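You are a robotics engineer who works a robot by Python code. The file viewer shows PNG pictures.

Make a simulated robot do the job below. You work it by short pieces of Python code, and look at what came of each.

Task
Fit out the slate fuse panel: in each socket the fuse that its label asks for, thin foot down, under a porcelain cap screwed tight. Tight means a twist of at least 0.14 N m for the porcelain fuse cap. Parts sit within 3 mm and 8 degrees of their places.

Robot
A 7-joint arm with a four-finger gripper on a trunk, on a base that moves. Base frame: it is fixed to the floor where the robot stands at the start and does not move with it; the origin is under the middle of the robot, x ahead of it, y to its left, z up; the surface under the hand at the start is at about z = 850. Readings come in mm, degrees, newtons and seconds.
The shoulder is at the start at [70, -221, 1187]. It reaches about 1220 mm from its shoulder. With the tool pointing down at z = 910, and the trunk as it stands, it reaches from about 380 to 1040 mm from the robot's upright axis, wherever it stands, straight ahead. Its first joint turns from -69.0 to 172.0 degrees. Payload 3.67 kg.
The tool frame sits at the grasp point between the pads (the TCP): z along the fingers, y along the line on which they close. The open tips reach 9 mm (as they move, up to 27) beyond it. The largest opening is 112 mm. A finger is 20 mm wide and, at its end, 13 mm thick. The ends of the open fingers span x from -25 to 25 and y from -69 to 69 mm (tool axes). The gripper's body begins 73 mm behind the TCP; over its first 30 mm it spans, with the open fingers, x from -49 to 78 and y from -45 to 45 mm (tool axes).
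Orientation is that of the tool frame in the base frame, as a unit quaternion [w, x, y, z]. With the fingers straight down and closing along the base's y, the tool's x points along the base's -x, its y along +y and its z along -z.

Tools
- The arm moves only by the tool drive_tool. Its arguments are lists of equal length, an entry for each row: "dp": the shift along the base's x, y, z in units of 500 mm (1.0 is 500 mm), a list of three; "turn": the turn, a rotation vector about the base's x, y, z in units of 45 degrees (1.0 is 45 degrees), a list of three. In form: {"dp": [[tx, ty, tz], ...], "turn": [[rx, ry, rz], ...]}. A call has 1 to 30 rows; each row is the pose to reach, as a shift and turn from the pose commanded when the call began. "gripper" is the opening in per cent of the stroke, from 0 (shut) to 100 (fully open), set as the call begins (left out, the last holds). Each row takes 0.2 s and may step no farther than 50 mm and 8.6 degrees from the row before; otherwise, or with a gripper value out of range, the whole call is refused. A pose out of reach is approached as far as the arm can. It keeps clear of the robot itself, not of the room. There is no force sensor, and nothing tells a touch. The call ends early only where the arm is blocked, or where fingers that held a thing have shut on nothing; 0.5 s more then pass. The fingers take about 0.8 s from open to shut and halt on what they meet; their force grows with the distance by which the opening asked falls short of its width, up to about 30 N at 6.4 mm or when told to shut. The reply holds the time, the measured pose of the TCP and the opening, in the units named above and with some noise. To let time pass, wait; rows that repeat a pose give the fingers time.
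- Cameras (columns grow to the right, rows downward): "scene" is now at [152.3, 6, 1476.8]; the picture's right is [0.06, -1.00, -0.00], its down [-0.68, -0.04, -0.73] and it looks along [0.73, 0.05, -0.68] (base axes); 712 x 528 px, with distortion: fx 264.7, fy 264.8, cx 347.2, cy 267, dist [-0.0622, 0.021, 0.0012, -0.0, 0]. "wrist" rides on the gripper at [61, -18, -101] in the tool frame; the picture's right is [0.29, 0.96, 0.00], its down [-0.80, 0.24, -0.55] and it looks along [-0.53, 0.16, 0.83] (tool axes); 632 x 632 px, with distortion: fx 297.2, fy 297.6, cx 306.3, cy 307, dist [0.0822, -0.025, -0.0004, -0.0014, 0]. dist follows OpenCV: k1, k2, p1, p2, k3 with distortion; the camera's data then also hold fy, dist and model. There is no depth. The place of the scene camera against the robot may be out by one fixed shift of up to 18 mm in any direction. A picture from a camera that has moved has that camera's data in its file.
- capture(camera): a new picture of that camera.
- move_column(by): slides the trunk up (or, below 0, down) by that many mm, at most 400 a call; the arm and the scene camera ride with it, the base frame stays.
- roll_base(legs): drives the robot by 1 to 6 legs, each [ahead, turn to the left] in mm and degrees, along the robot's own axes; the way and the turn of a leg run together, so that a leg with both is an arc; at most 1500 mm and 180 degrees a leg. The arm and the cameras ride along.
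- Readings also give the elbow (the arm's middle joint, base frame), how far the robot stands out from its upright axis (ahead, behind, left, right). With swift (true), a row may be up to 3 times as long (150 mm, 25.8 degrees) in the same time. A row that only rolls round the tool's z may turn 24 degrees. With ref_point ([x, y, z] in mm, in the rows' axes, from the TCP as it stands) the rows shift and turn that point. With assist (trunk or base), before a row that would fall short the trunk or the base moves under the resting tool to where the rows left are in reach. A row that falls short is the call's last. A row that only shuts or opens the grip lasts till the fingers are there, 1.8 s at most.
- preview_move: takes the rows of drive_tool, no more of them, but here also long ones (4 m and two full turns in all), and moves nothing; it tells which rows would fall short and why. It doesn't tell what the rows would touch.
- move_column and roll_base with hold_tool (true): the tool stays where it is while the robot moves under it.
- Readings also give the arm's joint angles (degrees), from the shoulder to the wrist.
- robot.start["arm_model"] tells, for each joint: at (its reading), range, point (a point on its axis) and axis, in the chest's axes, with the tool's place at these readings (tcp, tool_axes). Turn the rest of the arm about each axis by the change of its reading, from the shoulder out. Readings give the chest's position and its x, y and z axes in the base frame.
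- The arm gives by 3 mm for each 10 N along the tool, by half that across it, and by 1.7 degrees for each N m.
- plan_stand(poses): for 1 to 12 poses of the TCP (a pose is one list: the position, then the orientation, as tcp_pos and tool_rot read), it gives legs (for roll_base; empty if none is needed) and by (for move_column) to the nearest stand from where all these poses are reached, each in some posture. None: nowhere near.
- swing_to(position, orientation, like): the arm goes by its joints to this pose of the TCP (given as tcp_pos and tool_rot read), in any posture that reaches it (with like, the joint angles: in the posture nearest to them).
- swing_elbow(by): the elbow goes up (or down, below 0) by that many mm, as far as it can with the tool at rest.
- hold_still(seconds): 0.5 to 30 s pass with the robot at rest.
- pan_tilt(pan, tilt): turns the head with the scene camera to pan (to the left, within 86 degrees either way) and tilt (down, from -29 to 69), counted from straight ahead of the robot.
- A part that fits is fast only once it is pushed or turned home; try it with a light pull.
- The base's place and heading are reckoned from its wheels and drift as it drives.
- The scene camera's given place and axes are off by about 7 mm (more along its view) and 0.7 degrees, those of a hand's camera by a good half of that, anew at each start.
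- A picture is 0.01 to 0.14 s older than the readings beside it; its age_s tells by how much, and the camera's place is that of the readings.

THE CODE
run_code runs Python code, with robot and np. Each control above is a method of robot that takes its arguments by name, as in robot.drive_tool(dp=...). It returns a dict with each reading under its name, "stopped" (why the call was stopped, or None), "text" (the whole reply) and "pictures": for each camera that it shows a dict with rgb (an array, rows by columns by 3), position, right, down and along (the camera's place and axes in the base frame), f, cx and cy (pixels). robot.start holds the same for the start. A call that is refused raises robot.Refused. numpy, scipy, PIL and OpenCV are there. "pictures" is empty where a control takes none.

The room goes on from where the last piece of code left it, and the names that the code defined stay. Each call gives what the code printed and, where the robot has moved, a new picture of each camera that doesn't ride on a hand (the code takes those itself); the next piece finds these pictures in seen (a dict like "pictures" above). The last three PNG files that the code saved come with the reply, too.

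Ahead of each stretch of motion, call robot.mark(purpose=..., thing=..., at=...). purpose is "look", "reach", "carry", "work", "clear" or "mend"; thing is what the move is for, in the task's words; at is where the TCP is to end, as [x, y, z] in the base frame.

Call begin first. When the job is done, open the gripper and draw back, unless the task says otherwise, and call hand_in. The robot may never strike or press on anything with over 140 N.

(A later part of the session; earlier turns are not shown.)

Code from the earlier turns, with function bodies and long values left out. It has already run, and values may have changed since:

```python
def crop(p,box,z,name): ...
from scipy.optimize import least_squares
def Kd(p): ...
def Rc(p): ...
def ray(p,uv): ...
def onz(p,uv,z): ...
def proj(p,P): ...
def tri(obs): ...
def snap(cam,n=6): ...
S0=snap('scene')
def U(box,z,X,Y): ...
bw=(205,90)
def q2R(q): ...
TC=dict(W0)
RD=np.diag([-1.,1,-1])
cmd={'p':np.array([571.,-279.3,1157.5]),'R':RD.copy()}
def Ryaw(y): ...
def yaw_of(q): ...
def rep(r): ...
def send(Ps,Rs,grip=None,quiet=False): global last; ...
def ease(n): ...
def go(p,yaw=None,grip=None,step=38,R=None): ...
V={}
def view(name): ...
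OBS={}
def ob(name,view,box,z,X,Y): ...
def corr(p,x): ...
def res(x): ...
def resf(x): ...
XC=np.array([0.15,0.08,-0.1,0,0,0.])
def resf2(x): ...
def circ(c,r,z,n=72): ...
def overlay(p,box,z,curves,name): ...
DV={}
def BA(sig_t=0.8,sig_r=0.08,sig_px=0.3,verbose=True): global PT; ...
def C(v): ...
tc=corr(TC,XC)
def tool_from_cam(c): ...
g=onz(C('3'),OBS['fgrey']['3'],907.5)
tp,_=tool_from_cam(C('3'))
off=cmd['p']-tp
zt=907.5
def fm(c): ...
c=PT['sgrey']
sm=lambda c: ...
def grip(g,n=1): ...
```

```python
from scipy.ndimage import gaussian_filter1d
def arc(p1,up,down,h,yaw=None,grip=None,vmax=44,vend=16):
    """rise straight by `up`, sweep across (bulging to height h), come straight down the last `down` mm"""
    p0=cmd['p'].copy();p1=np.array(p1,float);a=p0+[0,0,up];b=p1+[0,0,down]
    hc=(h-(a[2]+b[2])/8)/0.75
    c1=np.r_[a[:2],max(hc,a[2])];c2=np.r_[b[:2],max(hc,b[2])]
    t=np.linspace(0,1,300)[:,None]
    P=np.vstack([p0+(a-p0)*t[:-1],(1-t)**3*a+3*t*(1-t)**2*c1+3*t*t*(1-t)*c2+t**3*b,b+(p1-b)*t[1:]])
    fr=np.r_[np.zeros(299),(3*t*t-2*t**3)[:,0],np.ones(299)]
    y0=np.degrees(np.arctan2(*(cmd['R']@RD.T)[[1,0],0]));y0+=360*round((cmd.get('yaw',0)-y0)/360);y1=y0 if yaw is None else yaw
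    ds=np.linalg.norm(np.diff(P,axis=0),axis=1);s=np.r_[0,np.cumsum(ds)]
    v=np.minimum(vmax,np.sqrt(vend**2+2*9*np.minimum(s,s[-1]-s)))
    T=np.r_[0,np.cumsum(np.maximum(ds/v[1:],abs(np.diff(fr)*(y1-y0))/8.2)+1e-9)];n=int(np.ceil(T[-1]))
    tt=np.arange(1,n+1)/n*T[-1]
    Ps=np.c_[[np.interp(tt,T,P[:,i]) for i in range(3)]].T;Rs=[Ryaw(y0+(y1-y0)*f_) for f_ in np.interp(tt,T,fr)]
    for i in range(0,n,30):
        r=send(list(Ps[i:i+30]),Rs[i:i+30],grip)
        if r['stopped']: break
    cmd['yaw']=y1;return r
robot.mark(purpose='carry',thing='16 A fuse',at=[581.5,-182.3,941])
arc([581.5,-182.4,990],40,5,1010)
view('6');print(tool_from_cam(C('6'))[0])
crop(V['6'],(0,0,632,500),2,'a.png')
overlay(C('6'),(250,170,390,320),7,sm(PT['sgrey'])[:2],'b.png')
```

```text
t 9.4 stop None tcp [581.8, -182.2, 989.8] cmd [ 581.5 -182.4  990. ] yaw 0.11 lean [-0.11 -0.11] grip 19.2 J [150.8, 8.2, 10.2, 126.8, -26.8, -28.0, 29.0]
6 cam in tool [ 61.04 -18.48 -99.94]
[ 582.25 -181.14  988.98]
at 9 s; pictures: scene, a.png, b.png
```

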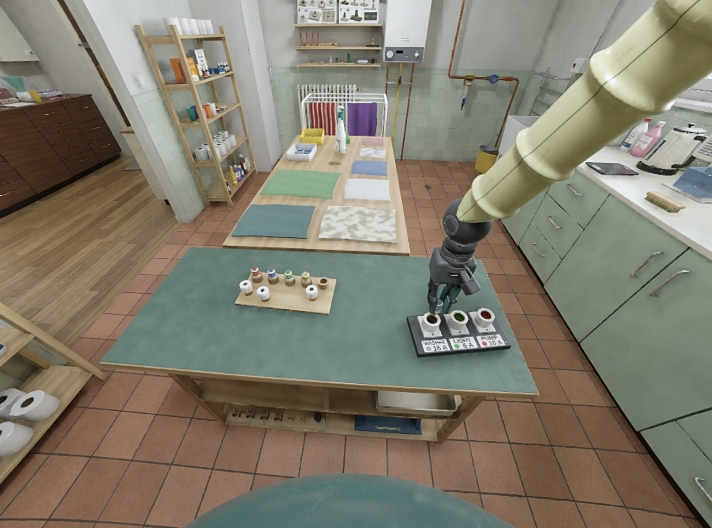

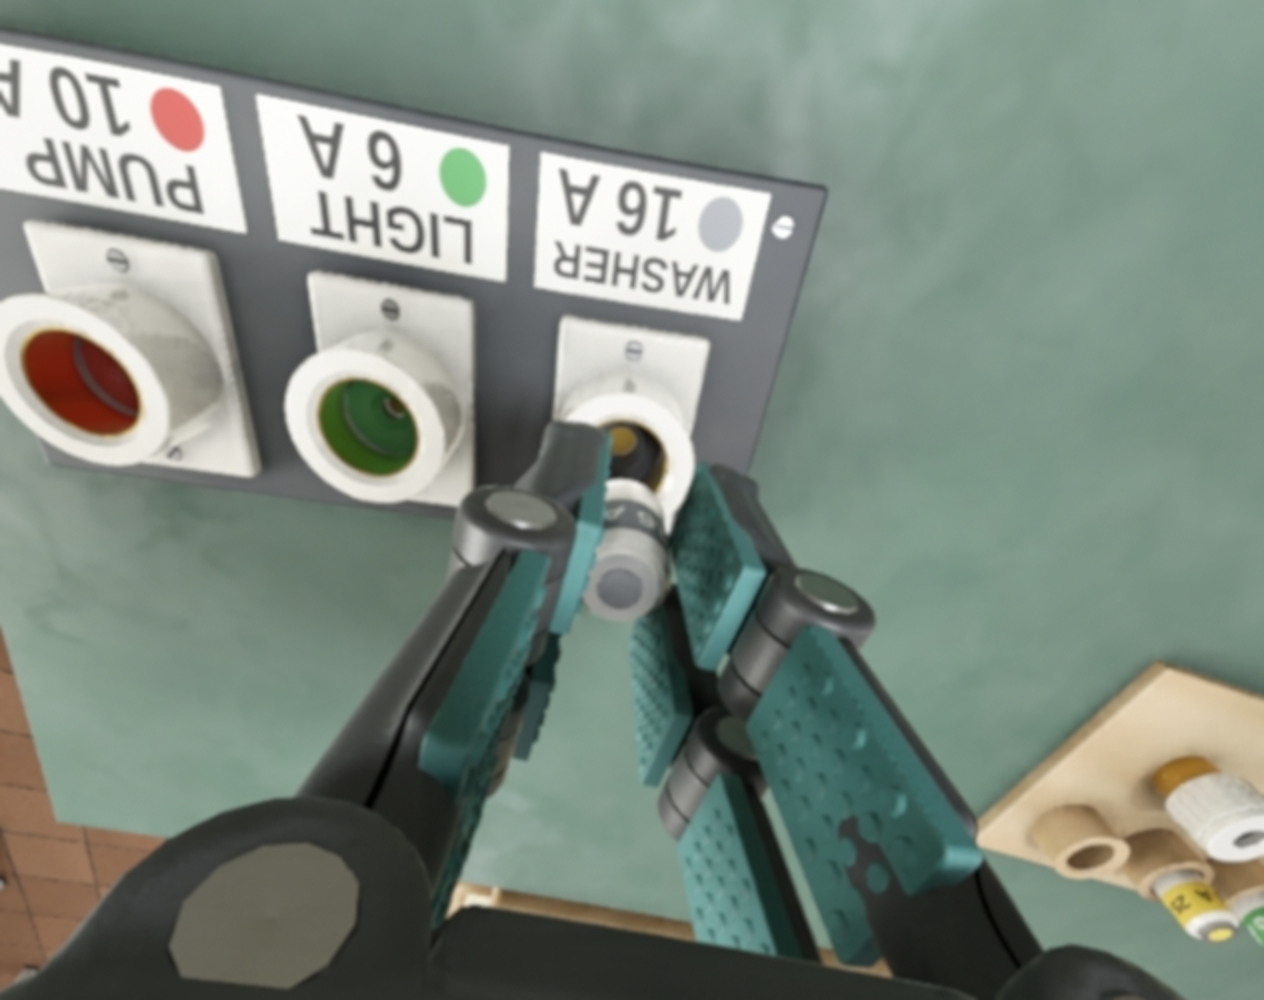

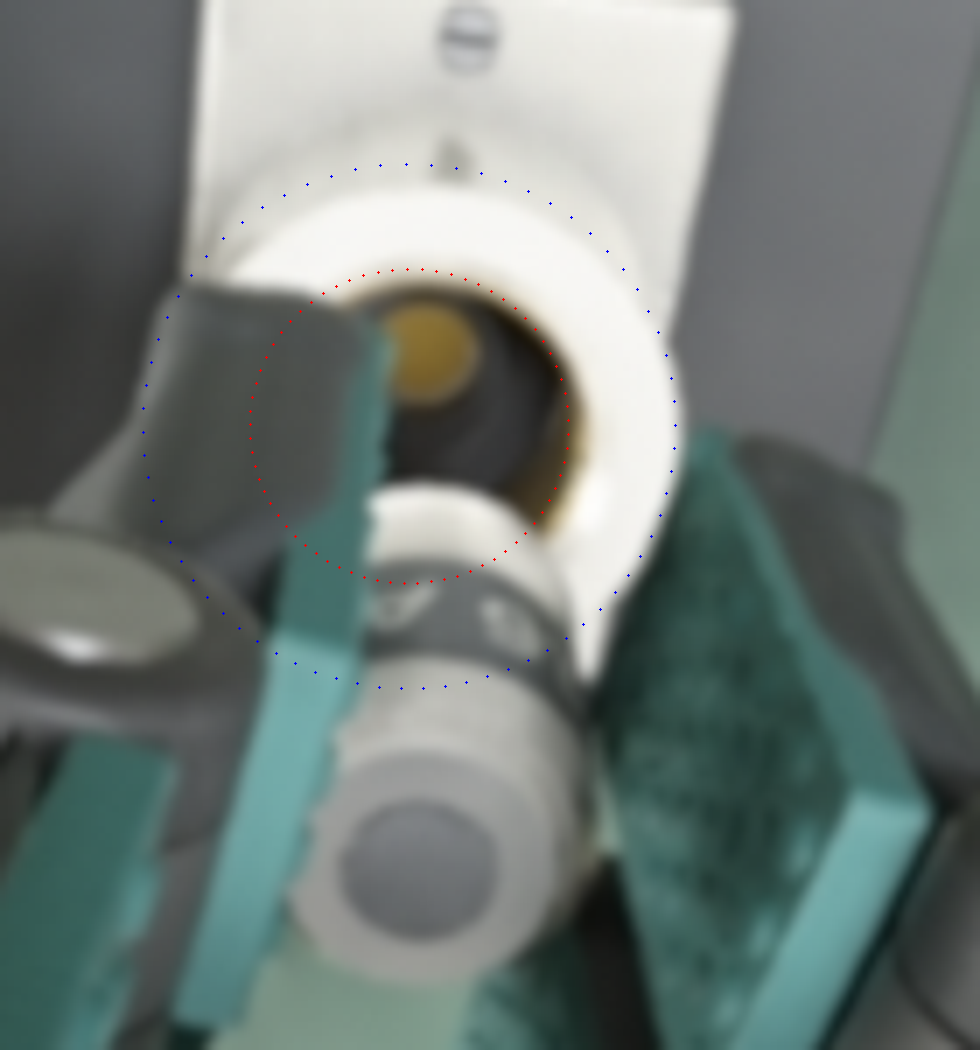

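```python
from scipy.ndimage import map_coordinates
def fitc(p,c,z,r,w=2.5,arc_=None,sign=0,it=3):
    """fit a level circle at height z to the image edges; returns centre, radius, rms"""
    im=p['rgb'].astype(float);c=np.array(c[:2],float)
    A=np.radians(np.arange(0,360,5) if arc_ is None else np.arange(arc_[0],arc_[1],3))
    for _ in range(it):
        rr=np.linspace(r-w,r+w,41);pts=[]
        for a in A:
            P=np.c_[c[0]+rr*np.cos(a),c[1]+rr*np.sin(a),np.full(41,z)];uv=proj(p,P)
            if uv.min()<1 or uv.max()>630: continue
            val=np.array([map_coordinates(im[...,k],[uv[:,1],uv[:,0]],order=1) for k in range(3)])
            d=gaussian_filter1d(val,3,axis=1,order=1,mode='nearest');g=np.linalg.norm(d,axis=0) if sign==0 else np.maximum(sign*d.sum(0),0)
            j=g.argmax()
            if 2<j<38:
                lo,hi=j,j
                while lo>0 and g[lo-1]>.6*g[j]:lo-=1
                while hi<40 and g[hi+1]>.6*g[j]:hi+=1
                wt=g[lo:hi+1]-.6*g[j]+1e-9;pts.append((P[lo:hi+1,:2]*wt[:,None]).sum(0)/wt.sum())
        pts=np.array(pts)
        f=least_squares(lambda x:np.linalg.norm(pts-x[:2],axis=1)-x[2],np.r_[c,r],loss='cauchy',f_scale=.25);c=f.x[:2];r=f.x[2]
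    return np.r_[c,z],round(r,2),round(float(np.median(abs(f.fun))),2),len(pts)
def oc(name,v,uv,z,r,**k):
    c=C(v);o=fitc(c,onz(c,uv,z) if len(uv)==2 else uv,z,r,**k);OBS.setdefault(name,{})[v]=tuple(proj(c,o[0])[0]);print(name,v,o)
for n,a,b in[('dred',(385,194),(177,119)),('dgreen',(723,252),(462,177)),('dgrey',(1052,302),(720,224))]:
    oc(n,'0',U(bw,5,*a),870,7.5);oc(n,'6',U((0,0),2,*b),870,7.5)
for n,a,b in[('sred',(256,525),(81,382)),('sgreen',(589,576),(368,427))]:
    oc(n,'0',U(bw,5,*a),905.7,14,sign=1);oc(n,'6',U((0,0),2,*b),905.7,14,sign=1)
oc('sgrey','0',OBS['sgrey']['0'],905.7,14,sign=1);oc('sgrey','1',OBS['sgrey']['1'],905.7,14,sign=1)
for v in'0123':oc('cap3',v,OBS['cap3'][v],897.3,6.5,sign=1)
ob('bgrey','6',(250,170),7,426,355);ob('bc','6',(0,0),2,1166,667);ob('bc2','6',(0,0),2,981,841)
BA()
for v in'6':
    print(fitc(C(v),PT['sgrey'],PT['sgreen'][2],14,arc_=(70,215),sign=1))
    for z in(905,907,909):print([fitc(C(v),PT[k],z,22.5,w=2,sign=-1) for k in('sred','sgreen')])
print(tool_from_cam(C('6'))[0])
for z in(8,9,10,11):print(fitc(tc if 0 else corr({**TC,'rgb':V['6']['rgb']},XC),onz(tc,U((250,170),7,418,869),z),z,4.7,w=1.2))
print(fitc(C('3'),PT['fgreen'],PT['fgreen'][2],4.7,w=1.5),fitc(C('2'),PT['fgreen'],PT['fgreen'][2],4.7,w=1.5))
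def TV(v): return corr({**TC,'rgb':V[v]['rgb']},XC)
overlay(TV('6'),(270,210,360,320),10,[circ((0,0),4.7,9),circ((0,0),11,14),circ((0,0),11,29),circ((0,0),11,45),circ((0,0),5,59)],'a.png')
```

```text
dred 0 (array([ 539.57, -319.91,  870.  ]), np.float64(6.25), 0.02, 72)
dred 6 (array([ 539.39, -318.77,  870.  ]), np.float64(6.44), 0.02, 72)
dgreen 0 (array([ 527.91, -245.65,  870.  ]), np.float64(6.21), 0.03, 72)
dgreen 6 (array([ 527.77, -244.51,  870.  ]), np.float64(6.45), 0.01, 72)
dgrey 0 (array([ 516.22, -171.39,  870.  ]), np.float64(6.27), 0.03, 72)
dgrey 6 (array([ 516.14, -170.26,  870.  ]), np.float64(6.48), 0.01, 69)
sred 0 (array([ 605.27, -330.49,  905.7 ]), np.float64(13.65), 0.09, 72)
sred 6 (array([ 605.12, -329.43,  905.7 ]), np.float64(13.81), 0.07, 72)
sgreen 0 (array([ 593.63, -256.38,  905.7 ]), np.float64(13.67), 0.05, 72)
sgreen 6 (array([ 593.42, -255.07,  905.7 ]), np.float64(13.97), 0.04, 72)
sgrey 0 (array([ 581.94, -182.16,  905.7 ]), np.float64(13.65), 0.12, 72)
sgrey 1 (array([ 581.85, -182.39,  905.7 ]), np.float64(13.98), 0.06, 72)
cap3 0 (array([672.47, 152.72, 897.3 ]), np.float64(5.52), 0.21, 72)
cap3 1 (array([672.25, 152.83, 897.3 ]), np.float64(5.74), 0.06, 72)
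cap3 2 (array([671.97, 152.47, 897.3 ]), np.float64(6.18), 0.04, 72)
cap3 3 (array([671.89, 152.32, 897.3 ]), np.float64(6.28), 0.03, 72)
rot [-0.06  0.27  0.02] maxres 11.694040396788523
0 [ 0.   -0.04  0.05  0.24  0.03 -0.09]
1 [-0.    0.04 -0.04 -0.18  0.89  0.71]
2 [ 0.01 -0.02  0.01 -0.2  -0.07  0.65]
3 [-0.01  0.01 -0.02 -0.28 -0.27 -0.49]
4 [0.01 0.01 0.   0.47 0.21 0.22]
6 [-0.04  0.02  0.01 -0.03 -0.76 -1.1 ]
cap3 [672.32 151.89 902.01]
bc [619.19  98.33 858.36]
bc2 [755.81  89.99 862.22]
fred [732.98 332.77 920.11]
sgrey [ 582.95 -180.    905.17]
bgrey [ 583.02 -179.82  879.23]
scr [ 609.63 -136.26  870.21]
fgrey [725.81 126.55 906.62]
fgreen [730.07 234.38 911.39]
fblue [733.1  288.24 912.12]
bc3 [773.15 377.56 861.56]
dred [ 540.02 -317.87  871.39]
dgreen [ 528.43 -243.9   871.88]
dgrey [ 516.85 -170.05  872.56]
sred [ 605.38 -328.68  907.07]
sgreen [ 593.96 -254.79  906.85]
(array([ 582.08, -180.46,  906.85]), np.float64(13.62), 0.07, 49)
[(array([ 607.25, -331.4 ,  905.  ]), np.float64(22.3), 0.13, 54), (array([ 595.57, -255.98,  905.  ]), np.float64(22.46), 0.12, 72)]
[(array([ 606.3 , -329.97,  907.  ]), np.float64(22.06), 0.12, 54), (array([ 594.75, -255.38,  907.  ]), np.float64(22.21), 0.12, 72)]
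[(array([ 605.36, -328.54,  909.  ]), np.float64(21.81), 0.12, 54), (array([ 593.93, -254.79,  909.  ]), np.float64(21.96), 0.12, 72)]
[ 582.55 -181.36  990.37]
(array([ 1.35, -0.97,  8.  ]), np.float64(4.73), 0.07, 72)
(array([ 0.78, -0.78,  9.  ]), np.float64(4.78), 0.07, 72)
(array([ 0.21, -0.59, 10.  ]), np.float64(4.82), 0.07, 72)
(array([-0.36, -0.41, 11.  ]), np.float64(4.87), 0.07, 72)
(array([730.37, 234.42, 911.39]), np.float64(4.74), 0.08, 72) (array([730.31, 234.6 , 911.39]), np.float64(4.69), 0.06, 72)
at 9 s; pictures: a.png
```

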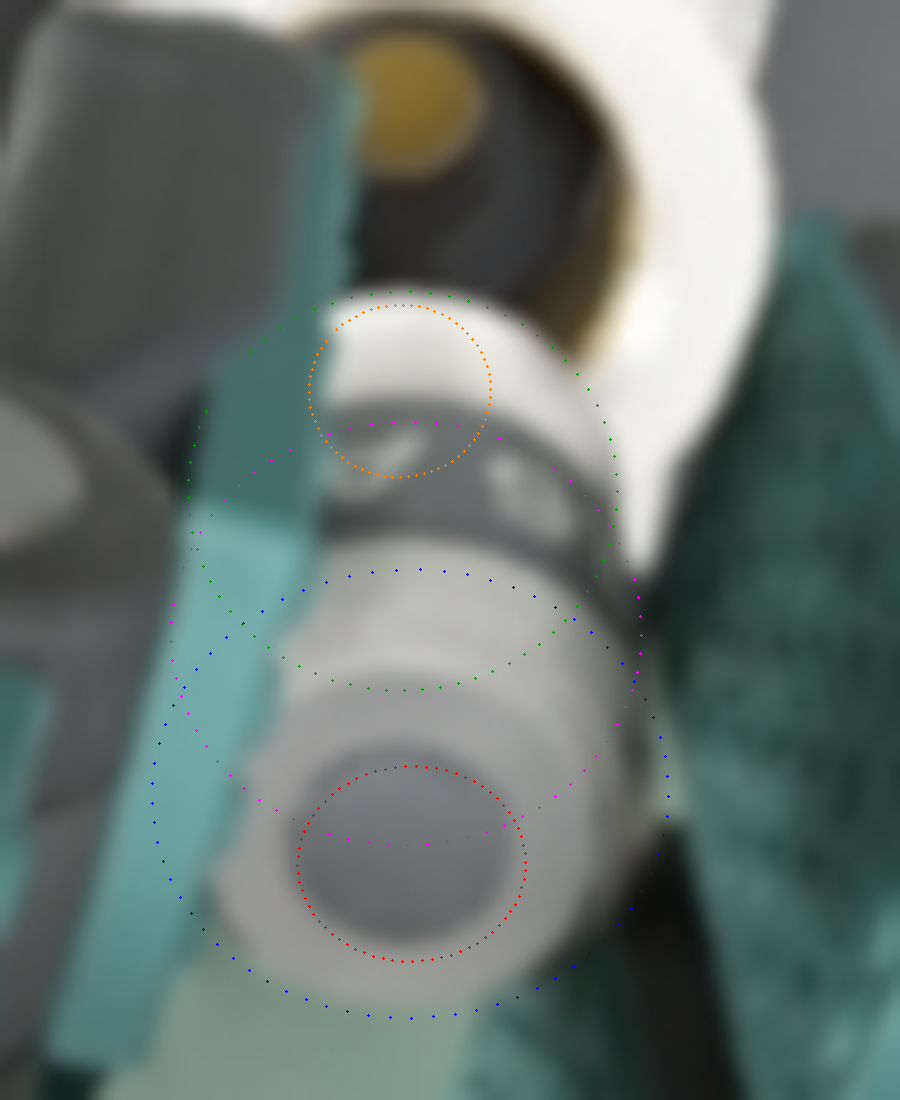

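```python
S1=snap('scene')
a=np.vstack([S0['rgb'][255:320,225:345],S1['rgb'][255:320,225:345]]);crop(a,(0,0,120,130),8,'a.png')
crop(V['6'],(472,320,632,480),6,'b.png')
for k,o in OBS.items():
    print(k,{v:(proj(C(v),PT[k])[0]-uv).round(1).tolist() for v,uv in o.items()})
```

```text
cap3 {'0': [0.2, -0.1], '1': [-0.0, -0.1], '2': [-0.1, -0.1], '3': [0.0, 0.1]}
bc {'0': [-0.5, 0.2], '1': [-0.2, 0.4], '2': [-0.0, -0.0], '6': [0.6, -0.5]}
bc2 {'1': [0.8, -0.4], '2': [0.1, -0.1], '6': [-3.5, 0.8]}
fred {'1': [-0.0, 0.0], '2': [0.0, -0.0]}
sgrey {'0': [-0.0, 0.1], '1': [0.0, -0.0]}
bgrey {'0': [0.1, 0.3], '1': [-0.1, 0.1], '6': [0.1, -0.3]}
scr {'0': [-0.1, 0.1], '1': [0.0, -0.1]}
fgrey {'2': [0.2, 0.1], '3': [-0.2, -0.0], '4': [0.0, -0.0]}
fgreen {'2': [-0.2, 0.1], '3': [0.1, -0.1]}
fblue {'2': [0.0, -0.0], '3': [-0.0, 0.0]}
bc3 {'2': [-0.0, 0.0], '3': [0.0, -0.0]}
dred {'0': [0.0, -0.1], '6': [-0.0, 0.0]}
dgreen {'0': [0.0, -0.1], '6': [-0.0, 0.1]}
dgrey {'0': [0.1, -0.1], '6': [-0.0, 0.1]}
sred {'0': [0.0, -0.0], '6': [-0.0, 0.0]}
sgreen {'0': [-0.0, -0.1], '6': [0.0, 0.0]}
at 9 s; pictures: a.png, b.png
```

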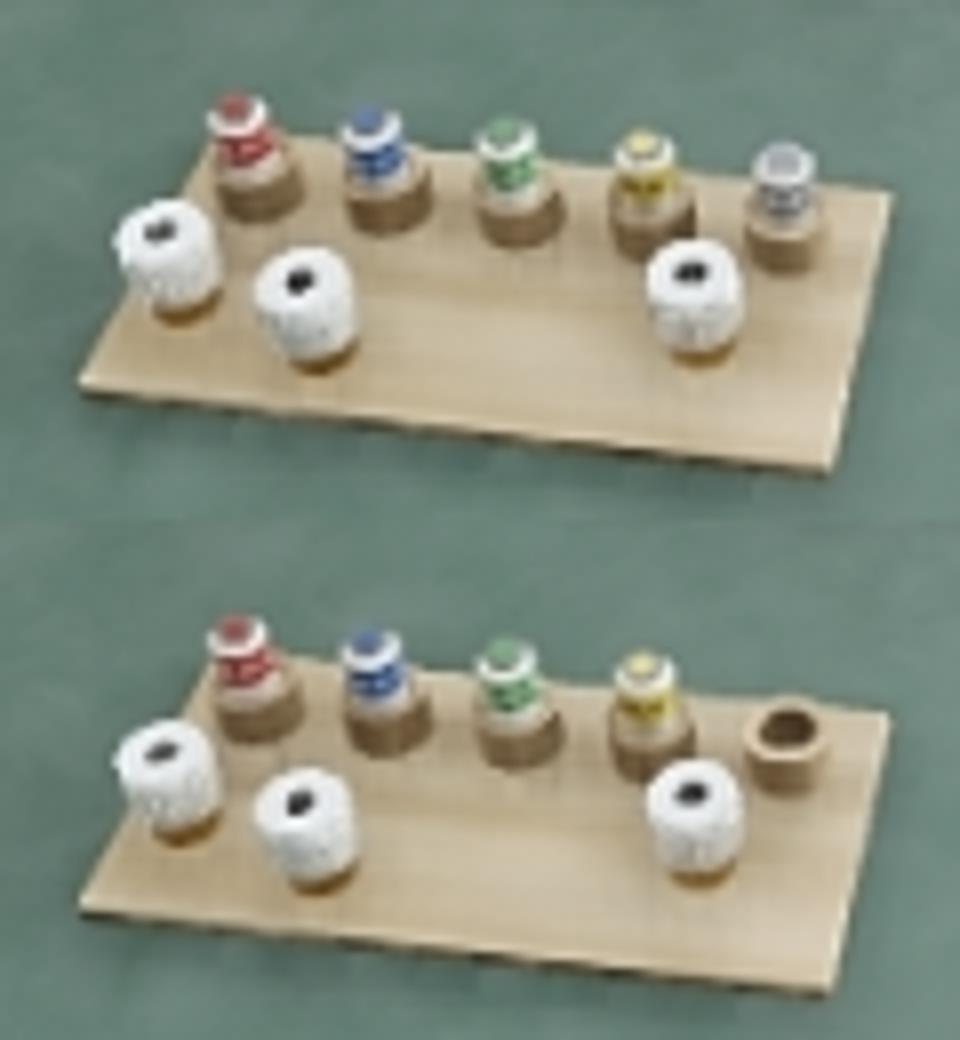

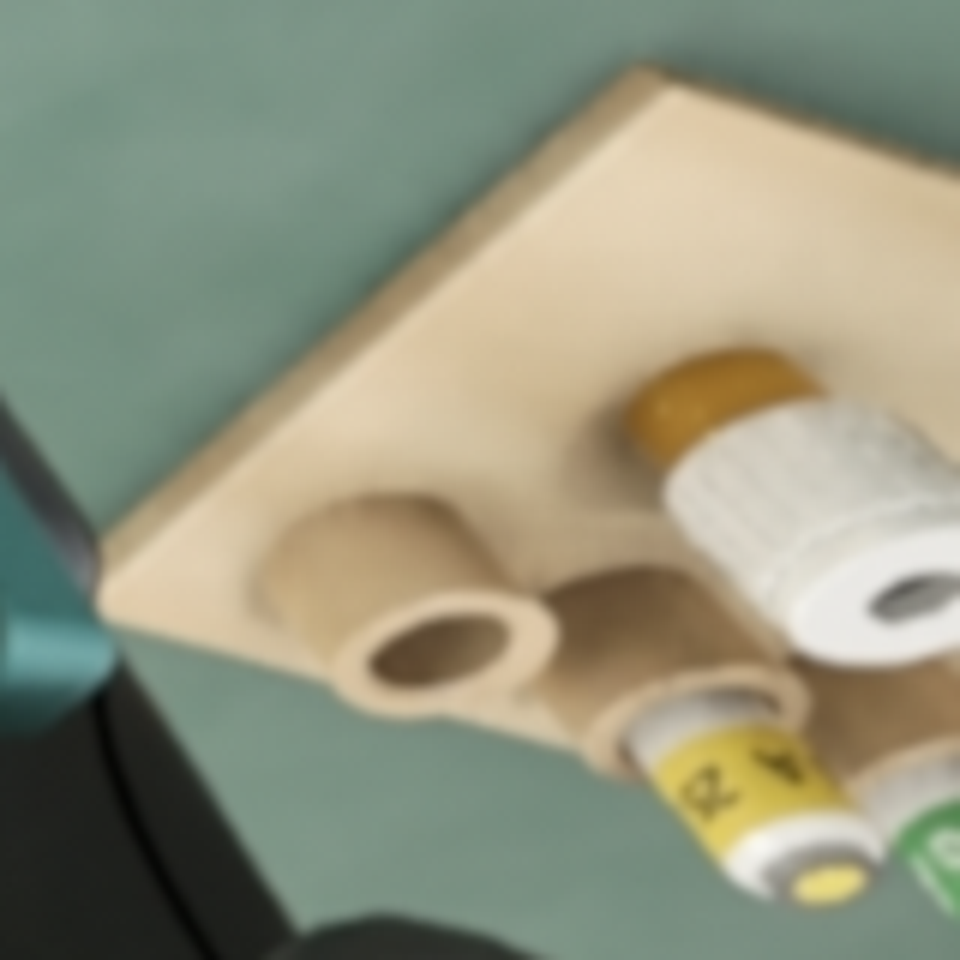

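```python
del OBS['bc2']['6'];ob('bc','6',(472,320),6,673,84);ob('fyel','6',(472,320),6,829,883);ob('fyel','2',(260,100),6,816,935);ob('cap3','6',(472,320),6,917,598)
GR=[['fred','fgrey','fgreen','fblue','fyel'],['sred','sgreen','sgrey'],['dred','dgreen','dgrey'],['bc','bc2','bc3'],['cap3','cap2','cap1']]
def BA(sig_t=0.7,sig_r=0.06,sig_px=0.3,verbose=True):
    global PT
    ks=[k for k in OBS if len(OBS[k])>1];vs=sorted({v for k in ks for v in OBS[k]})
    x0=np.r_[XC[:3],np.zeros(6*len(vs)),np.concatenate([tri([(corr(V[v],XC),uv) for v,uv in OBS[k].items()])[0] for k in ks])]
    def rs(x):
        d=x[3:3+6*len(vs)].reshape(-1,6);P=x[3+6*len(vs):].reshape(-1,3);out=[]
        for i,v in enumerate(vs):
            c=corr(V[v],np.r_[x[:3],XC[3:]]+d[i]);js=[j for j,k in enumerate(ks) if v in OBS[k]]
            if js: out+=list(((proj(c,P[js])-[OBS[ks[j]][v] for j in js])/sig_px).ravel())
        for g in GR:
            z=np.array([P[ks.index(k),2] for k in g if k in ks]);out+=list((z-z.mean())/.3)
        return np.r_[out,(x[:3]-[.15,.05,-.1])/.2,(d[:,:3]/sig_r).ravel(),(d[:,3:]/sig_t).ravel()]
    f=least_squares(rs,x0,loss='soft_l1',f_scale=2);x=f.x;d=x[3:3+6*len(vs)].reshape(-1,6)
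    for i,v in enumerate(vs): DV[v]=np.r_[x[:3],XC[3:]]+d[i]
    PT=dict(zip(ks,x[3+6*len(vs):].reshape(-1,3)))
    if verbose:
        print('rot',x[:3],'maxres',abs(f.fun).max())
        for i,v in enumerate(vs): print(v,d[i])
        for k in PT: print(k,PT[k])
    return x[:3]
for it in range(2):
    XC[:3]=BA(verbose=False)
    f=least_squares(resf2,np.r_[0,0,0,25,5,0,9,20]);XC[3:]=f.x[:3]
print(XC,f.x,np.std(f.fun));tc=corr(TC,XC)
BA(verbose=False)
oc('sgrey','6',PT['sgrey'],PT['sgrey'][2],14,arc_=(70,215),sign=1)
BA()
for v in '012346':print(v,tool_from_cam(C(v))[0]-V[v]['cmd'],V[v]['tcp']-V[v]['cmd'])
print(tool_from_cam(C('6'))[0])
for z in(9,10,11):print(fitc(TV('6'),onz(tc,U((250,170),7,418,869),z),z,4.7,w=1.2))
```

```text
[ 0.24  0.13 -0.07 -0.79 -0.76  4.91] [-0.79 -0.76  4.91 25.19  5.05  0.59  9.   23.61] 0.42240930091873474
sgrey 6 (array([ 580.99, -181.59,  906.16]), np.float64(13.54), 0.07, 49)
rot [ 0.25  0.15 -0.04] maxres 1.7054033984689454
0 [-0.01 -0.02  0.03 -0.04  0.23 -0.11]
1 [ 0.01 -0.    0.    0.13  0.57  0.7 ]
2 [-0.01 -0.01  0.04 -0.29  0.01 -0.01]
3 [ 0.    0.   -0.02 -0.25 -0.19 -0.5 ]
4 [0.01 0.   0.   0.35 0.15 0.17]
6 [ 0.02  0.03 -0.04  0.09 -0.86 -0.2 ]
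cap3 [671.92 152.27 898.58]
bc [617.9   97.49 856.53]
bc2 [757.29  89.14 856.81]
fred [736.92 346.26 908.39]
sgrey [ 581.33 -181.44  905.68]
bgrey [ 581.36 -181.24  880.23]
scr [ 608.02 -137.95  870.5 ]
fgrey [724.6  125.65 908.32]
fgreen [730.62 235.81 908.37]
fblue [733.93 291.06 908.39]
bc3 [774.38 381.44 856.67]
dred [ 538.96 -319.07  870.93]
dgreen [ 527.33 -245.07  870.98]
dgrey [ 515.69 -171.03  870.99]
sred [ 604.76 -329.99  905.84]
sgreen [ 593.13 -255.78  905.76]
fyel [727.59 180.8  908.35]
0 [ 0.5  -0.63 -0.26] [-0.2  0.1 -0.1]
1 [-0.01 -0.1   0.14] [ 0.1 -0.4  0. ]
2 [-0.62  0.18  2.67] [-0.6 -1.2  2.9]
3 [-1.61  0.68  0.89] [-1.5 -1.3  0.3]
4 [ 0.47  1.42 -2.03] [ 0.79  1.58 -0.8 ]
6 [ 0.57  0.49 -0.84] [ 0.3  0.2 -0.2]
[ 582.07 -181.91  989.16]
(array([ 0.77, -0.8 ,  9.  ]), np.float64(4.78), 0.07, 72)
(array([ 0.2 , -0.61, 10.  ]), np.float64(4.82), 0.07, 72)
(array([-0.37, -0.42, 11.  ]), np.float64(4.87), 0.07, 72)
at 9 s; pictures: none, as the robot has not moved
```

```python
def locate(v,feats,verbose=True):
    """refine a view's translation from known level circles; gives the TCP"""
    c0=corr(V[v],XC);uv=[];P=[]
    for k,r,kw in feats:
        try:
            o=fitc(c0,PT[k],PT[k][2],r,**kw)
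            if verbose:print(' ',k,o[0]-PT[k],o[1:])
            if o[2]<.2 and o[3]>25: uv.append(proj(c0,o[0])[0]);P.append(PT[k])
        except Exception as e: print(k,'failed')
    f=least_squares(lambda d:np.r_[((proj(corr(V[v],XC+d),P)-uv)/.2).ravel(),d[:3]/.06,d[3:]/.7],np.zeros(6),loss='soft_l1',f_scale=2)
    DV[v]=XC+f.x;tp=tool_from_cam(C(v))[0];print(v,'tcp by picture',tp,'delta',f.x,'cmd',V[v]['cmd']);return tp
DOTS=[(k,6.45,{}) for k in('dred','dgreen','dgrey')]
go([581.3,-181.4,953],step=14)
view('7');tp=locate('7',DOTS+[('sgreen',14,dict(sign=1)),('sred',14,dict(sign=1))])
overlay(C('7'),(230,160,410,340),6,[circ(PT['sgrey'],14,905.7),circ(PT['sgrey'],22,908)],'b.png')
```

```text
t 10.3 stop None tcp [581.4, -180.5, 951.9] cmd [ 581.3 -181.4  953. ] yaw 0.11 lean [-0.11 -0.11] grip 19.2 J [146.9, 6.4, 9.1, 127.0, -27.3, -23.3, 29.5]
7 cam in tool [ 62.84 -18.47 -99.04]
  dred [-1.7   1.91  0.  ] (np.float64(6.43), 0.02, 72)
  dgreen [-1.5   1.57  0.  ] (np.float64(6.46), 0.01, 72)
  dgrey [-1.29  1.12  0.  ] (np.float64(6.48), 0.01, 67)
  sgreen [-1.95  1.64  0.  ] (np.float64(13.93), 0.05, 72)
  sred [-2.    2.54  0.  ] (np.float64(13.14), 0.02, 14)
7 tcp by picture [ 581.12 -180.91  950.94] delta [-0.03  0.03 -0.07 -1.3  -1.31 -0.92] cmd [ 581.3 -181.4  953. ]
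at 10 s; pictures: scene, b.png
```

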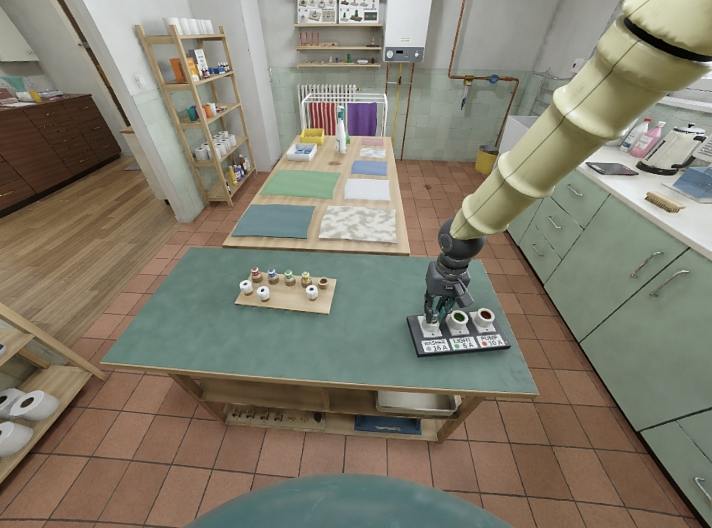

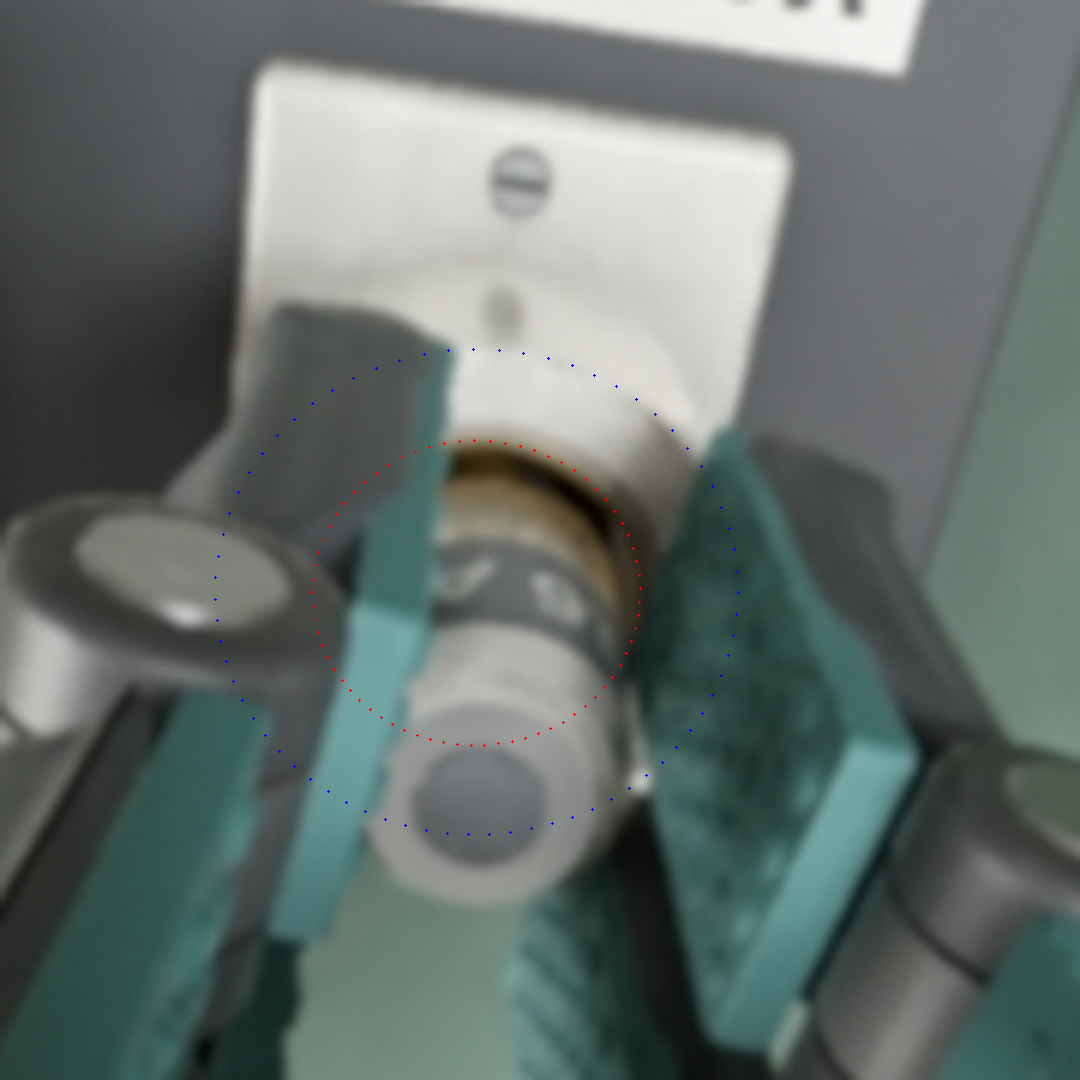

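```python
go([581.5,-181.6,941],step=6)
view('8');tp=locate('8',DOTS+[('sgreen',14,dict(sign=1))])
def fuse_in_hand(v,z=10): return fitc(TV(v),(0.2,-0.6),z,4.8,w=1.6)
print(fuse_in_hand('8'))
crop(V['8'],(230,160,410,340),6,'b.png')
```

```text
t 11.4 stop None tcp [582.4, -182.5, 938.6] cmd [ 581.5 -181.6  941. ] yaw 0.11 lean [-0.46 -0.12] grip 19.2 J [145.6, 5.9, 8.8, 126.7, -27.3, -22.3, 29.6]
8 cam in tool [  62.15  -18.68 -101.07]
  dred [-0.4   0.31  0.  ] (np.float64(6.44), 0.01, 50)
  dgreen [-0.47  0.01  0.  ] (np.float64(6.48), 0.01, 71)
  dgrey [-0.56 -0.29  0.  ] (np.float64(6.51), 0.02, 67)
  sgreen [-0.71  0.22  0.  ] (np.float64(13.96), 0.04, 72)
8 tcp by picture [ 582.3  -181.55  939.55] delta [-0.02 -0.04  0.06 -0.45  0.13 -0.58] cmd [ 581.5 -181.6  941. ]
(array([ 0.2 , -0.58, 10.  ]), np.float64(4.82), 0.07, 72)
at 11 s; pictures: scene, b.png
```

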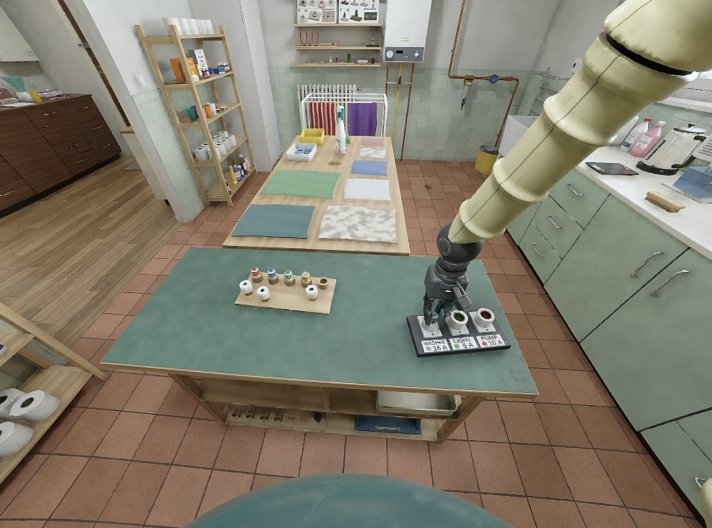

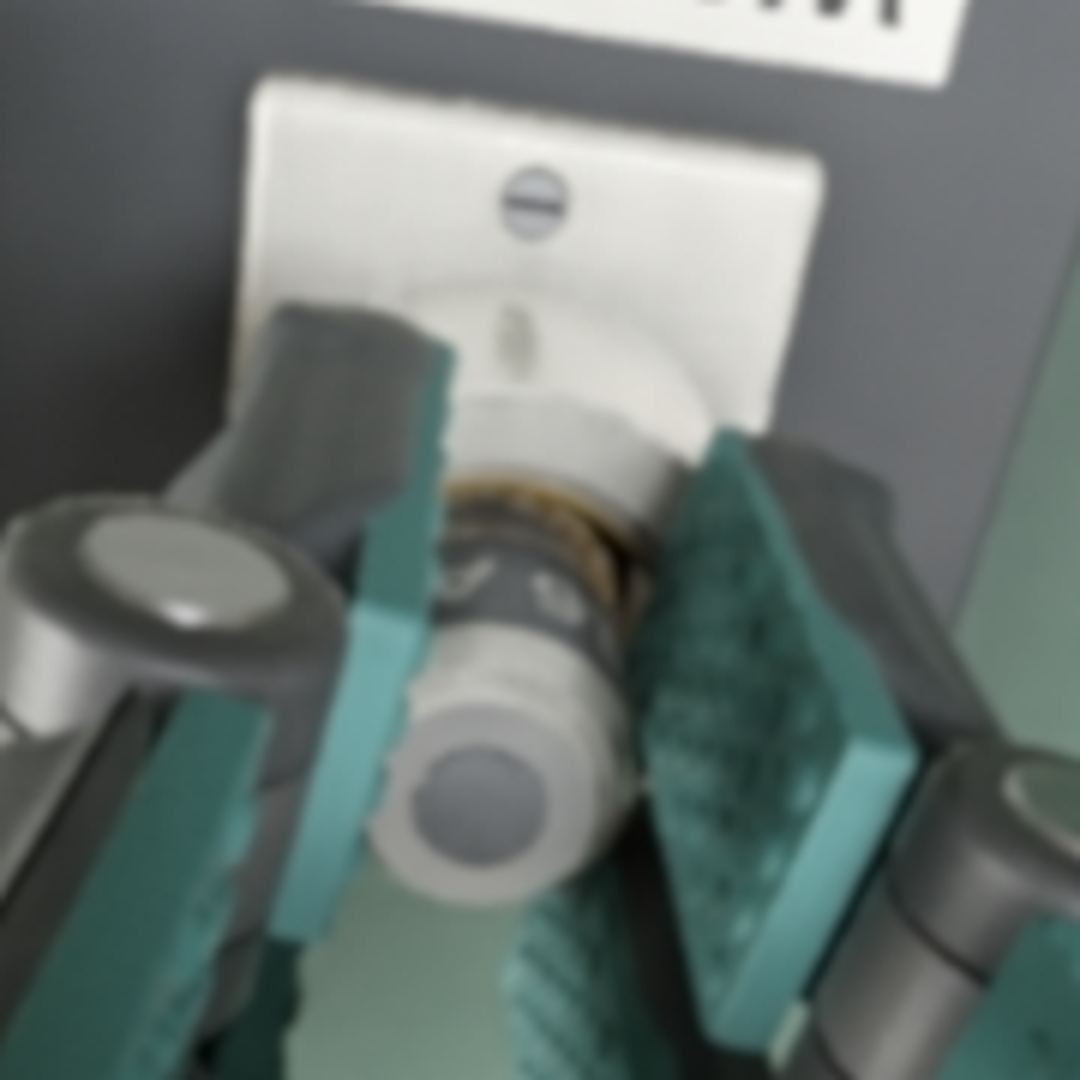

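```python
robot.mark(purpose='clear',thing='16 A fuse',at=[581.5,-181.6,941])
grip(34)
view('9');tp=locate('9',DOTS+[('sgreen',14,dict(sign=1))])
print(fuse_in_hand('9'))
for z in(928,929,930,931):print(fitc(C('9'),PT['sgrey'],z,4.8,w=1.8))
crop(V['9'],(230,160,410,340),6,'b.png')
for tgt in([730.6,235.8,918],[736.9,346.3,918],[672,152,905],[662,298,905],[681,360,905]):
  for yw in(0,30,60):
    print(tgt,yw,robot.preview_move(dp=[list((np.array(tgt)+[0,0,60]-cmd['p'])/500),list((np.array(tgt)-cmd['p'])/500)],turn=[[0,0,yw/45]]*2)['text'])
```

```text
t 11.9 stop None tcp [581.7, -181.8, 938.6] cmd [ 581.5 -181.6  941. ] yaw 0.11 lean [ 0.23 -0.11] grip 38.3 J [145.6, 5.7, 8.8, 126.9, -27.4, -21.6, 29.8]
9 cam in tool [  61.63  -18.88 -101.21]
  dred [-1.33 -0.16  0.  ] (np.float64(6.46), 0.01, 45)
  dgreen [-1.1  -0.36  0.  ] (np.float64(6.49), 0.01, 72)
  dgrey [-0.85 -0.58  0.  ] (np.float64(6.53), 0.02, 67)
  sgreen [-1.3  -0.56  0.  ] (np.float64(13.98), 0.04, 72)
9 tcp by picture [ 582.36 -180.59  939.37] delta [ 0.    0.04 -0.13 -0.93  0.61 -0.4 ] cmd [ 581.5 -181.6  941. ]
(array([ 1.52, -0.98, 10.  ]), np.float64(4.73), 0.04, 72)
(array([ 581.65, -181.36,  928.  ]), np.float64(4.8), 0.05, 72)
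(array([ 581.09, -181.54,  929.  ]), np.float64(4.75), 0.05, 72)
(array([ 580.53, -181.72,  930.  ]), np.float64(4.71), 0.04, 72)
(array([ 579.97, -181.9 ,  931.  ]), np.float64(4.66), 0.04, 72)
[730.6, 235.8, 918] 0 every row is in reach
[730.6, 235.8, 918] 30 every row is in reach
[730.6, 235.8, 918] 60 every row is in reach
[736.9, 346.3, 918] 0 every row is in reach
[736.9, 346.3, 918] 30 every row is in reach
[736.9, 346.3, 918] 60 every row is in reach
[672, 152, 905] 0 every row is in reach
[672, 152, 905] 30 every row is in reach
[672, 152, 905] 60 every row is in reach
[662, 298, 905] 0 every row is in reach
[662, 298, 905] 30 every row is in reach
[662, 298, 905] 60 every row is in reach
[681, 360, 905] 0 every row is in reach
[681, 360, 905] 30 every row is in reach
[681, 360, 905] 60 every row is in reach
at 12 s; pictures: scene, b.png
```

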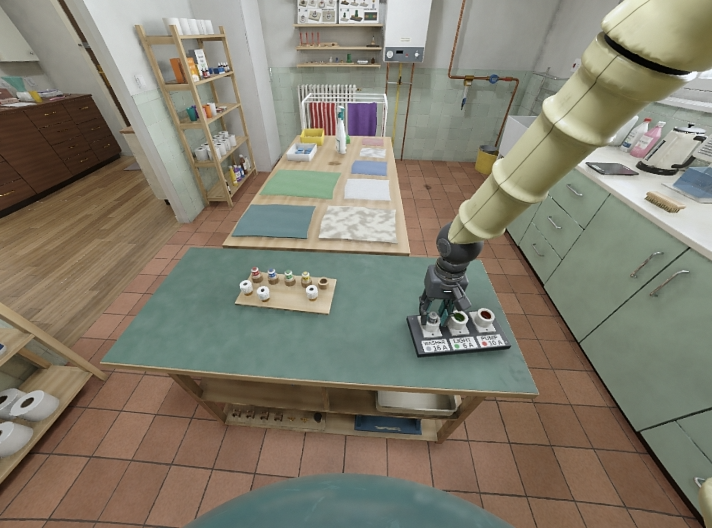

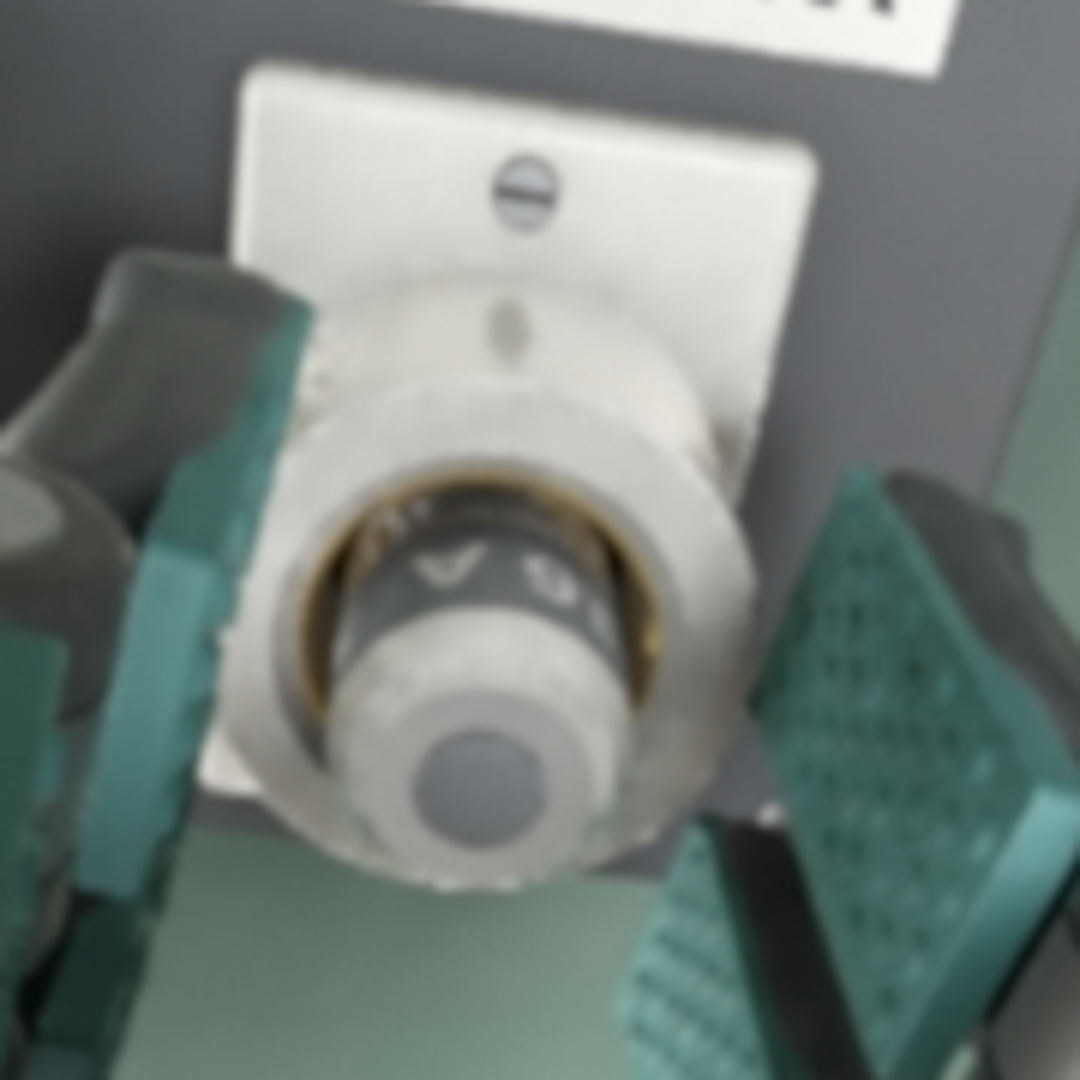

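```python
robot.mark(purpose='reach',thing='6 A fuse',at=[730.6,235.8,918])
r=arc([730.6,235.8,950],35,12,1005);print(r['text'])
view('10');crop(V['10'],(0,0,632,500),2,'a.png')
tp=locate('10',[(k,4.75,dict(w=2.2)) for k in('fgreen','fblue','fred','fyel')]+[('cap3',6.3,dict(sign=1))])
```

```text
t 15.2 stop None tcp [729.5, 237.1, 952.6] cmd [730.6 235.8 950. ] yaw 0.11 lean [ 0.11 -0.23] grip 38.3 J [126.9, -15.4, 36.9, 82.2, -28.0, -49.5, 53.5]
clock: 15.2
tcp_pos: [729.5, 237.1, 952.6]
tool_rot: [0.001, -0.001, 1.0, -0.002]
grip_width: 38.3
joint angles: [126.9, -15.4, 36.9, 82.2, -28.0, -49.5, 53.5]
elbow: [483.2, -63.8, 1461.4]
joints allow a turn about the tool's z of: [20.0, -250.0]
trunk travel left (down, up): [-635.0, 205.0]
robot x, y, heading: [-1.7, -0.2, 0.1]
stands out: [796.0, 280.0, 307.0, 304.0]
chest position: [1.6, 1.3, 1187.9]
chest axes: [[1.0, 0.0, -0.0001], [0.0, 1.0, -0.0001], [0.0001, 0.0001, 1.0]]
head pan, tilt: [3.6, 42.7]
10 cam in tool [  62.04  -18.78 -100.95]
  fgreen [0.72 0.9  0.  ] (np.float64(4.66), 0.07, 72)
  fblue [2.2  2.25 0.  ] (np.float64(4.99), 0.48, 71)
  fred [0.57 0.09 0.  ] (np.float64(4.68), 0.04, 72)
  fyel [0.75 0.92 0.  ] (np.float64(4.63), 0.05, 72)
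  cap3 [0.91 1.54 0.  ] (np.float64(6.31), 0.04, 72)
10 tcp by picture [727.77 237.08 953.63] delta [ 0.03  0.02 -0.03  0.95 -0.99 -0.94] cmd [730.6 235.8 950. ]
at 15 s; pictures: scene, a.png
```

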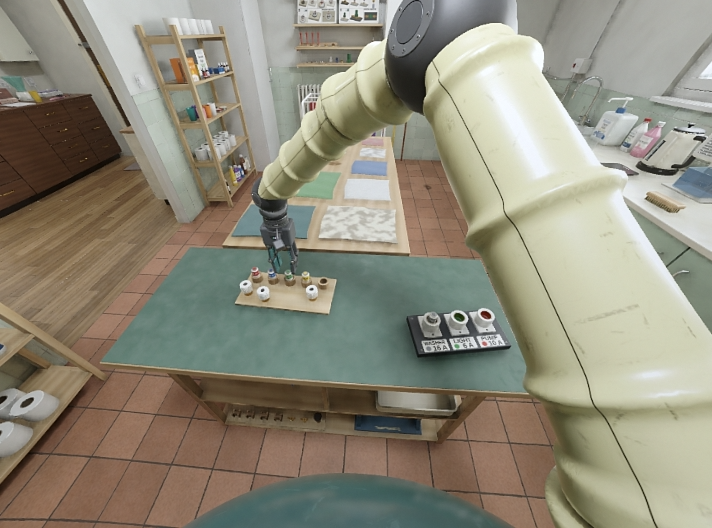

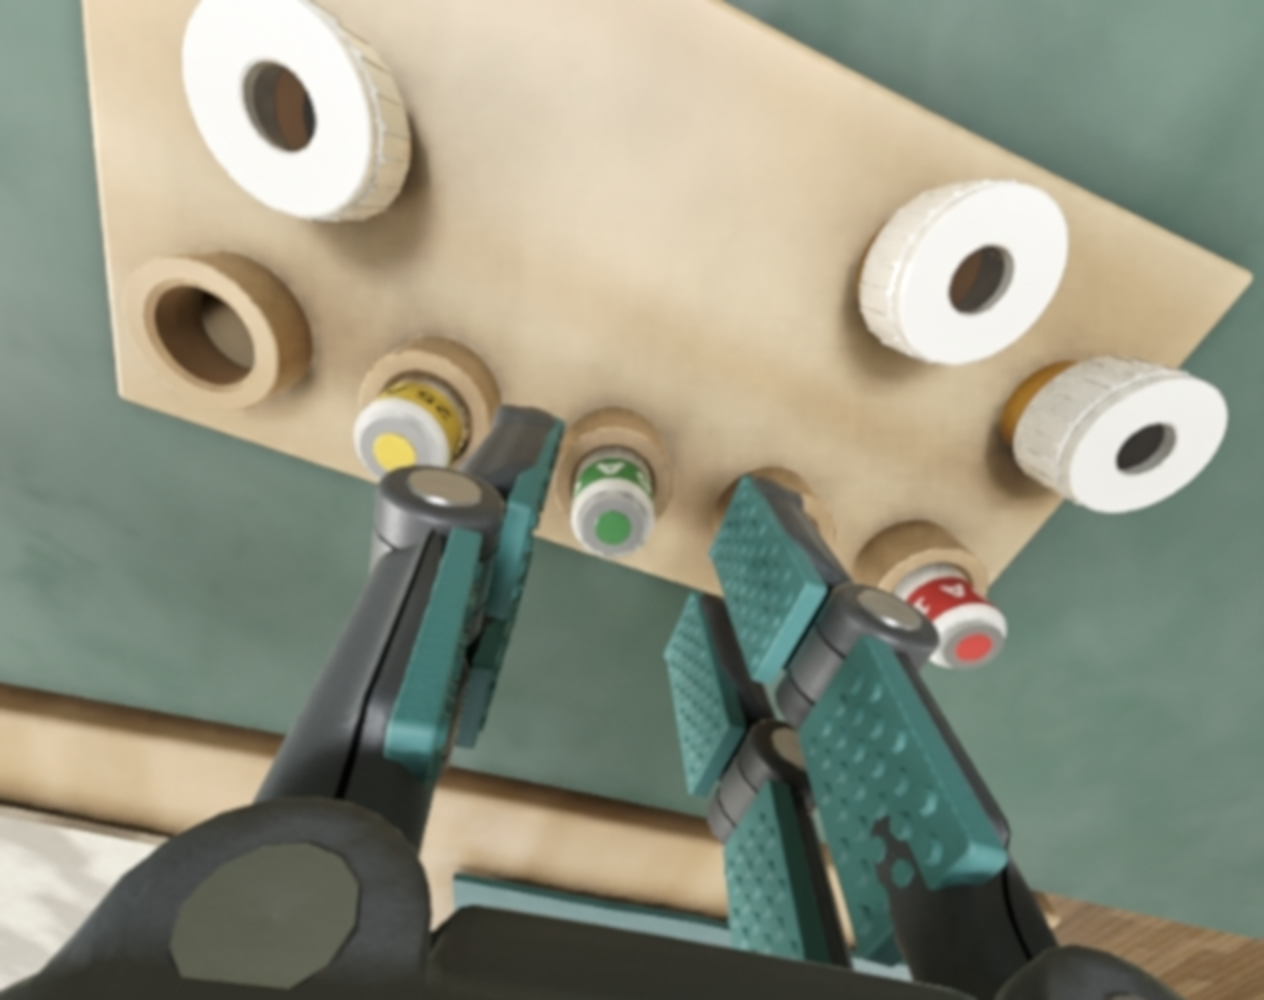

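```python
for k in('fgreen','fred','fyel'):oc(k,'10',PT[k],908.4,4.75,w=2)
oc('cap3','10',PT['cap3'],898.6,6.3,sign=1);oc('cap2','10',U((0,0),2,981,279),898.6,6.3,sign=1);oc('cap1','10',U((0,0),2,1146,447),898.6,6.3,sign=1)
oc('cap2','2',U((410,150),5,948,253),898.6,6.3,sign=1)
for k in('cap3','cap2','cap1'):
    c=onz(C('10'),OBS[k]['10'],898.6);print(k,fitc(C('10'),c,898.6,17.5,w=2,sign=-1))
def cm(c): return [circ(c,6.5,898.6),circ(c,17.5,898.6),circ(c,18.5,892),circ(c,18.5,872),circ(c,13.3,856.6)]
overlay(C('10'),(410,70,632,270),5,cm(onz(C('10'),OBS['cap1']['10'],898.6))+[np.array([[0,0,0.]])]+cm(onz(C('10'),OBS['cap2']['10'],898.6)),'a.png')
go([731.2,235.0,918],step=16)
view('11');crop(V['11'],(0,0,632,500),2,'b.png')
tp=locate('11',[(k,4.75,dict(w=2.2)) for k in('fgreen','fred')]+[('cap3',6.3,dict(sign=1))])
```

```text
fgreen 10 (array([730.69, 235.85, 908.4 ]), np.float64(4.69), 0.07, 72)
fred 10 (array([736.81, 346.17, 908.4 ]), np.float64(4.7), 0.04, 72)
fyel 10 (array([727.7 , 180.52, 908.4 ]), np.float64(4.66), 0.05, 72)
cap3 10 (array([671.85, 152.41, 898.6 ]), np.float64(6.35), 0.04, 72)
cap2 10 (array([657.04, 296.29, 898.6 ]), np.float64(6.33), 0.04, 72)
cap1 10 (array([677.36, 357.23, 898.6 ]), np.float64(6.28), 0.03, 72)
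cap2 2 (array([657.29, 296.52, 898.6 ]), np.float64(6.16), 0.05, 72)
cap3 (array([671.95, 152.37, 898.6 ]), np.float64(16.43), 0.05, 56)
cap2 (array([657.09, 296.19, 898.6 ]), np.float64(16.58), 0.08, 72)
cap1 (array([677.41, 357.22, 898.6 ]), np.float64(16.65), 0.06, 72)
t 16.2 stop None tcp [731.7, 236.1, 918.8] cmd [731.2 235.  918. ] yaw 0.12 lean [ 0.23 -0.23] grip 38.3 J [123.8, -15.5, 36.6, 81.7, -30.8, -47.9, 55.1]
11 cam in tool [  62.34  -18.58 -100.48]
  fgreen [ 0.42 -0.07  0.  ] (np.float64(4.71), 0.04, 72)
  fred [ 0.31 -0.92  0.  ] (np.float64(4.74), 0.09, 72)
  cap3 [0.61 0.7  0.  ] (np.float64(6.35), 0.03, 50)
11 tcp by picture [729.88 237.04 919.23] delta [ 0.01  0.03 -0.06  0.7  -0.17 -0.85] cmd [731.2 235.  918. ]
at 16 s; pictures: scene, a.png, b.png
```

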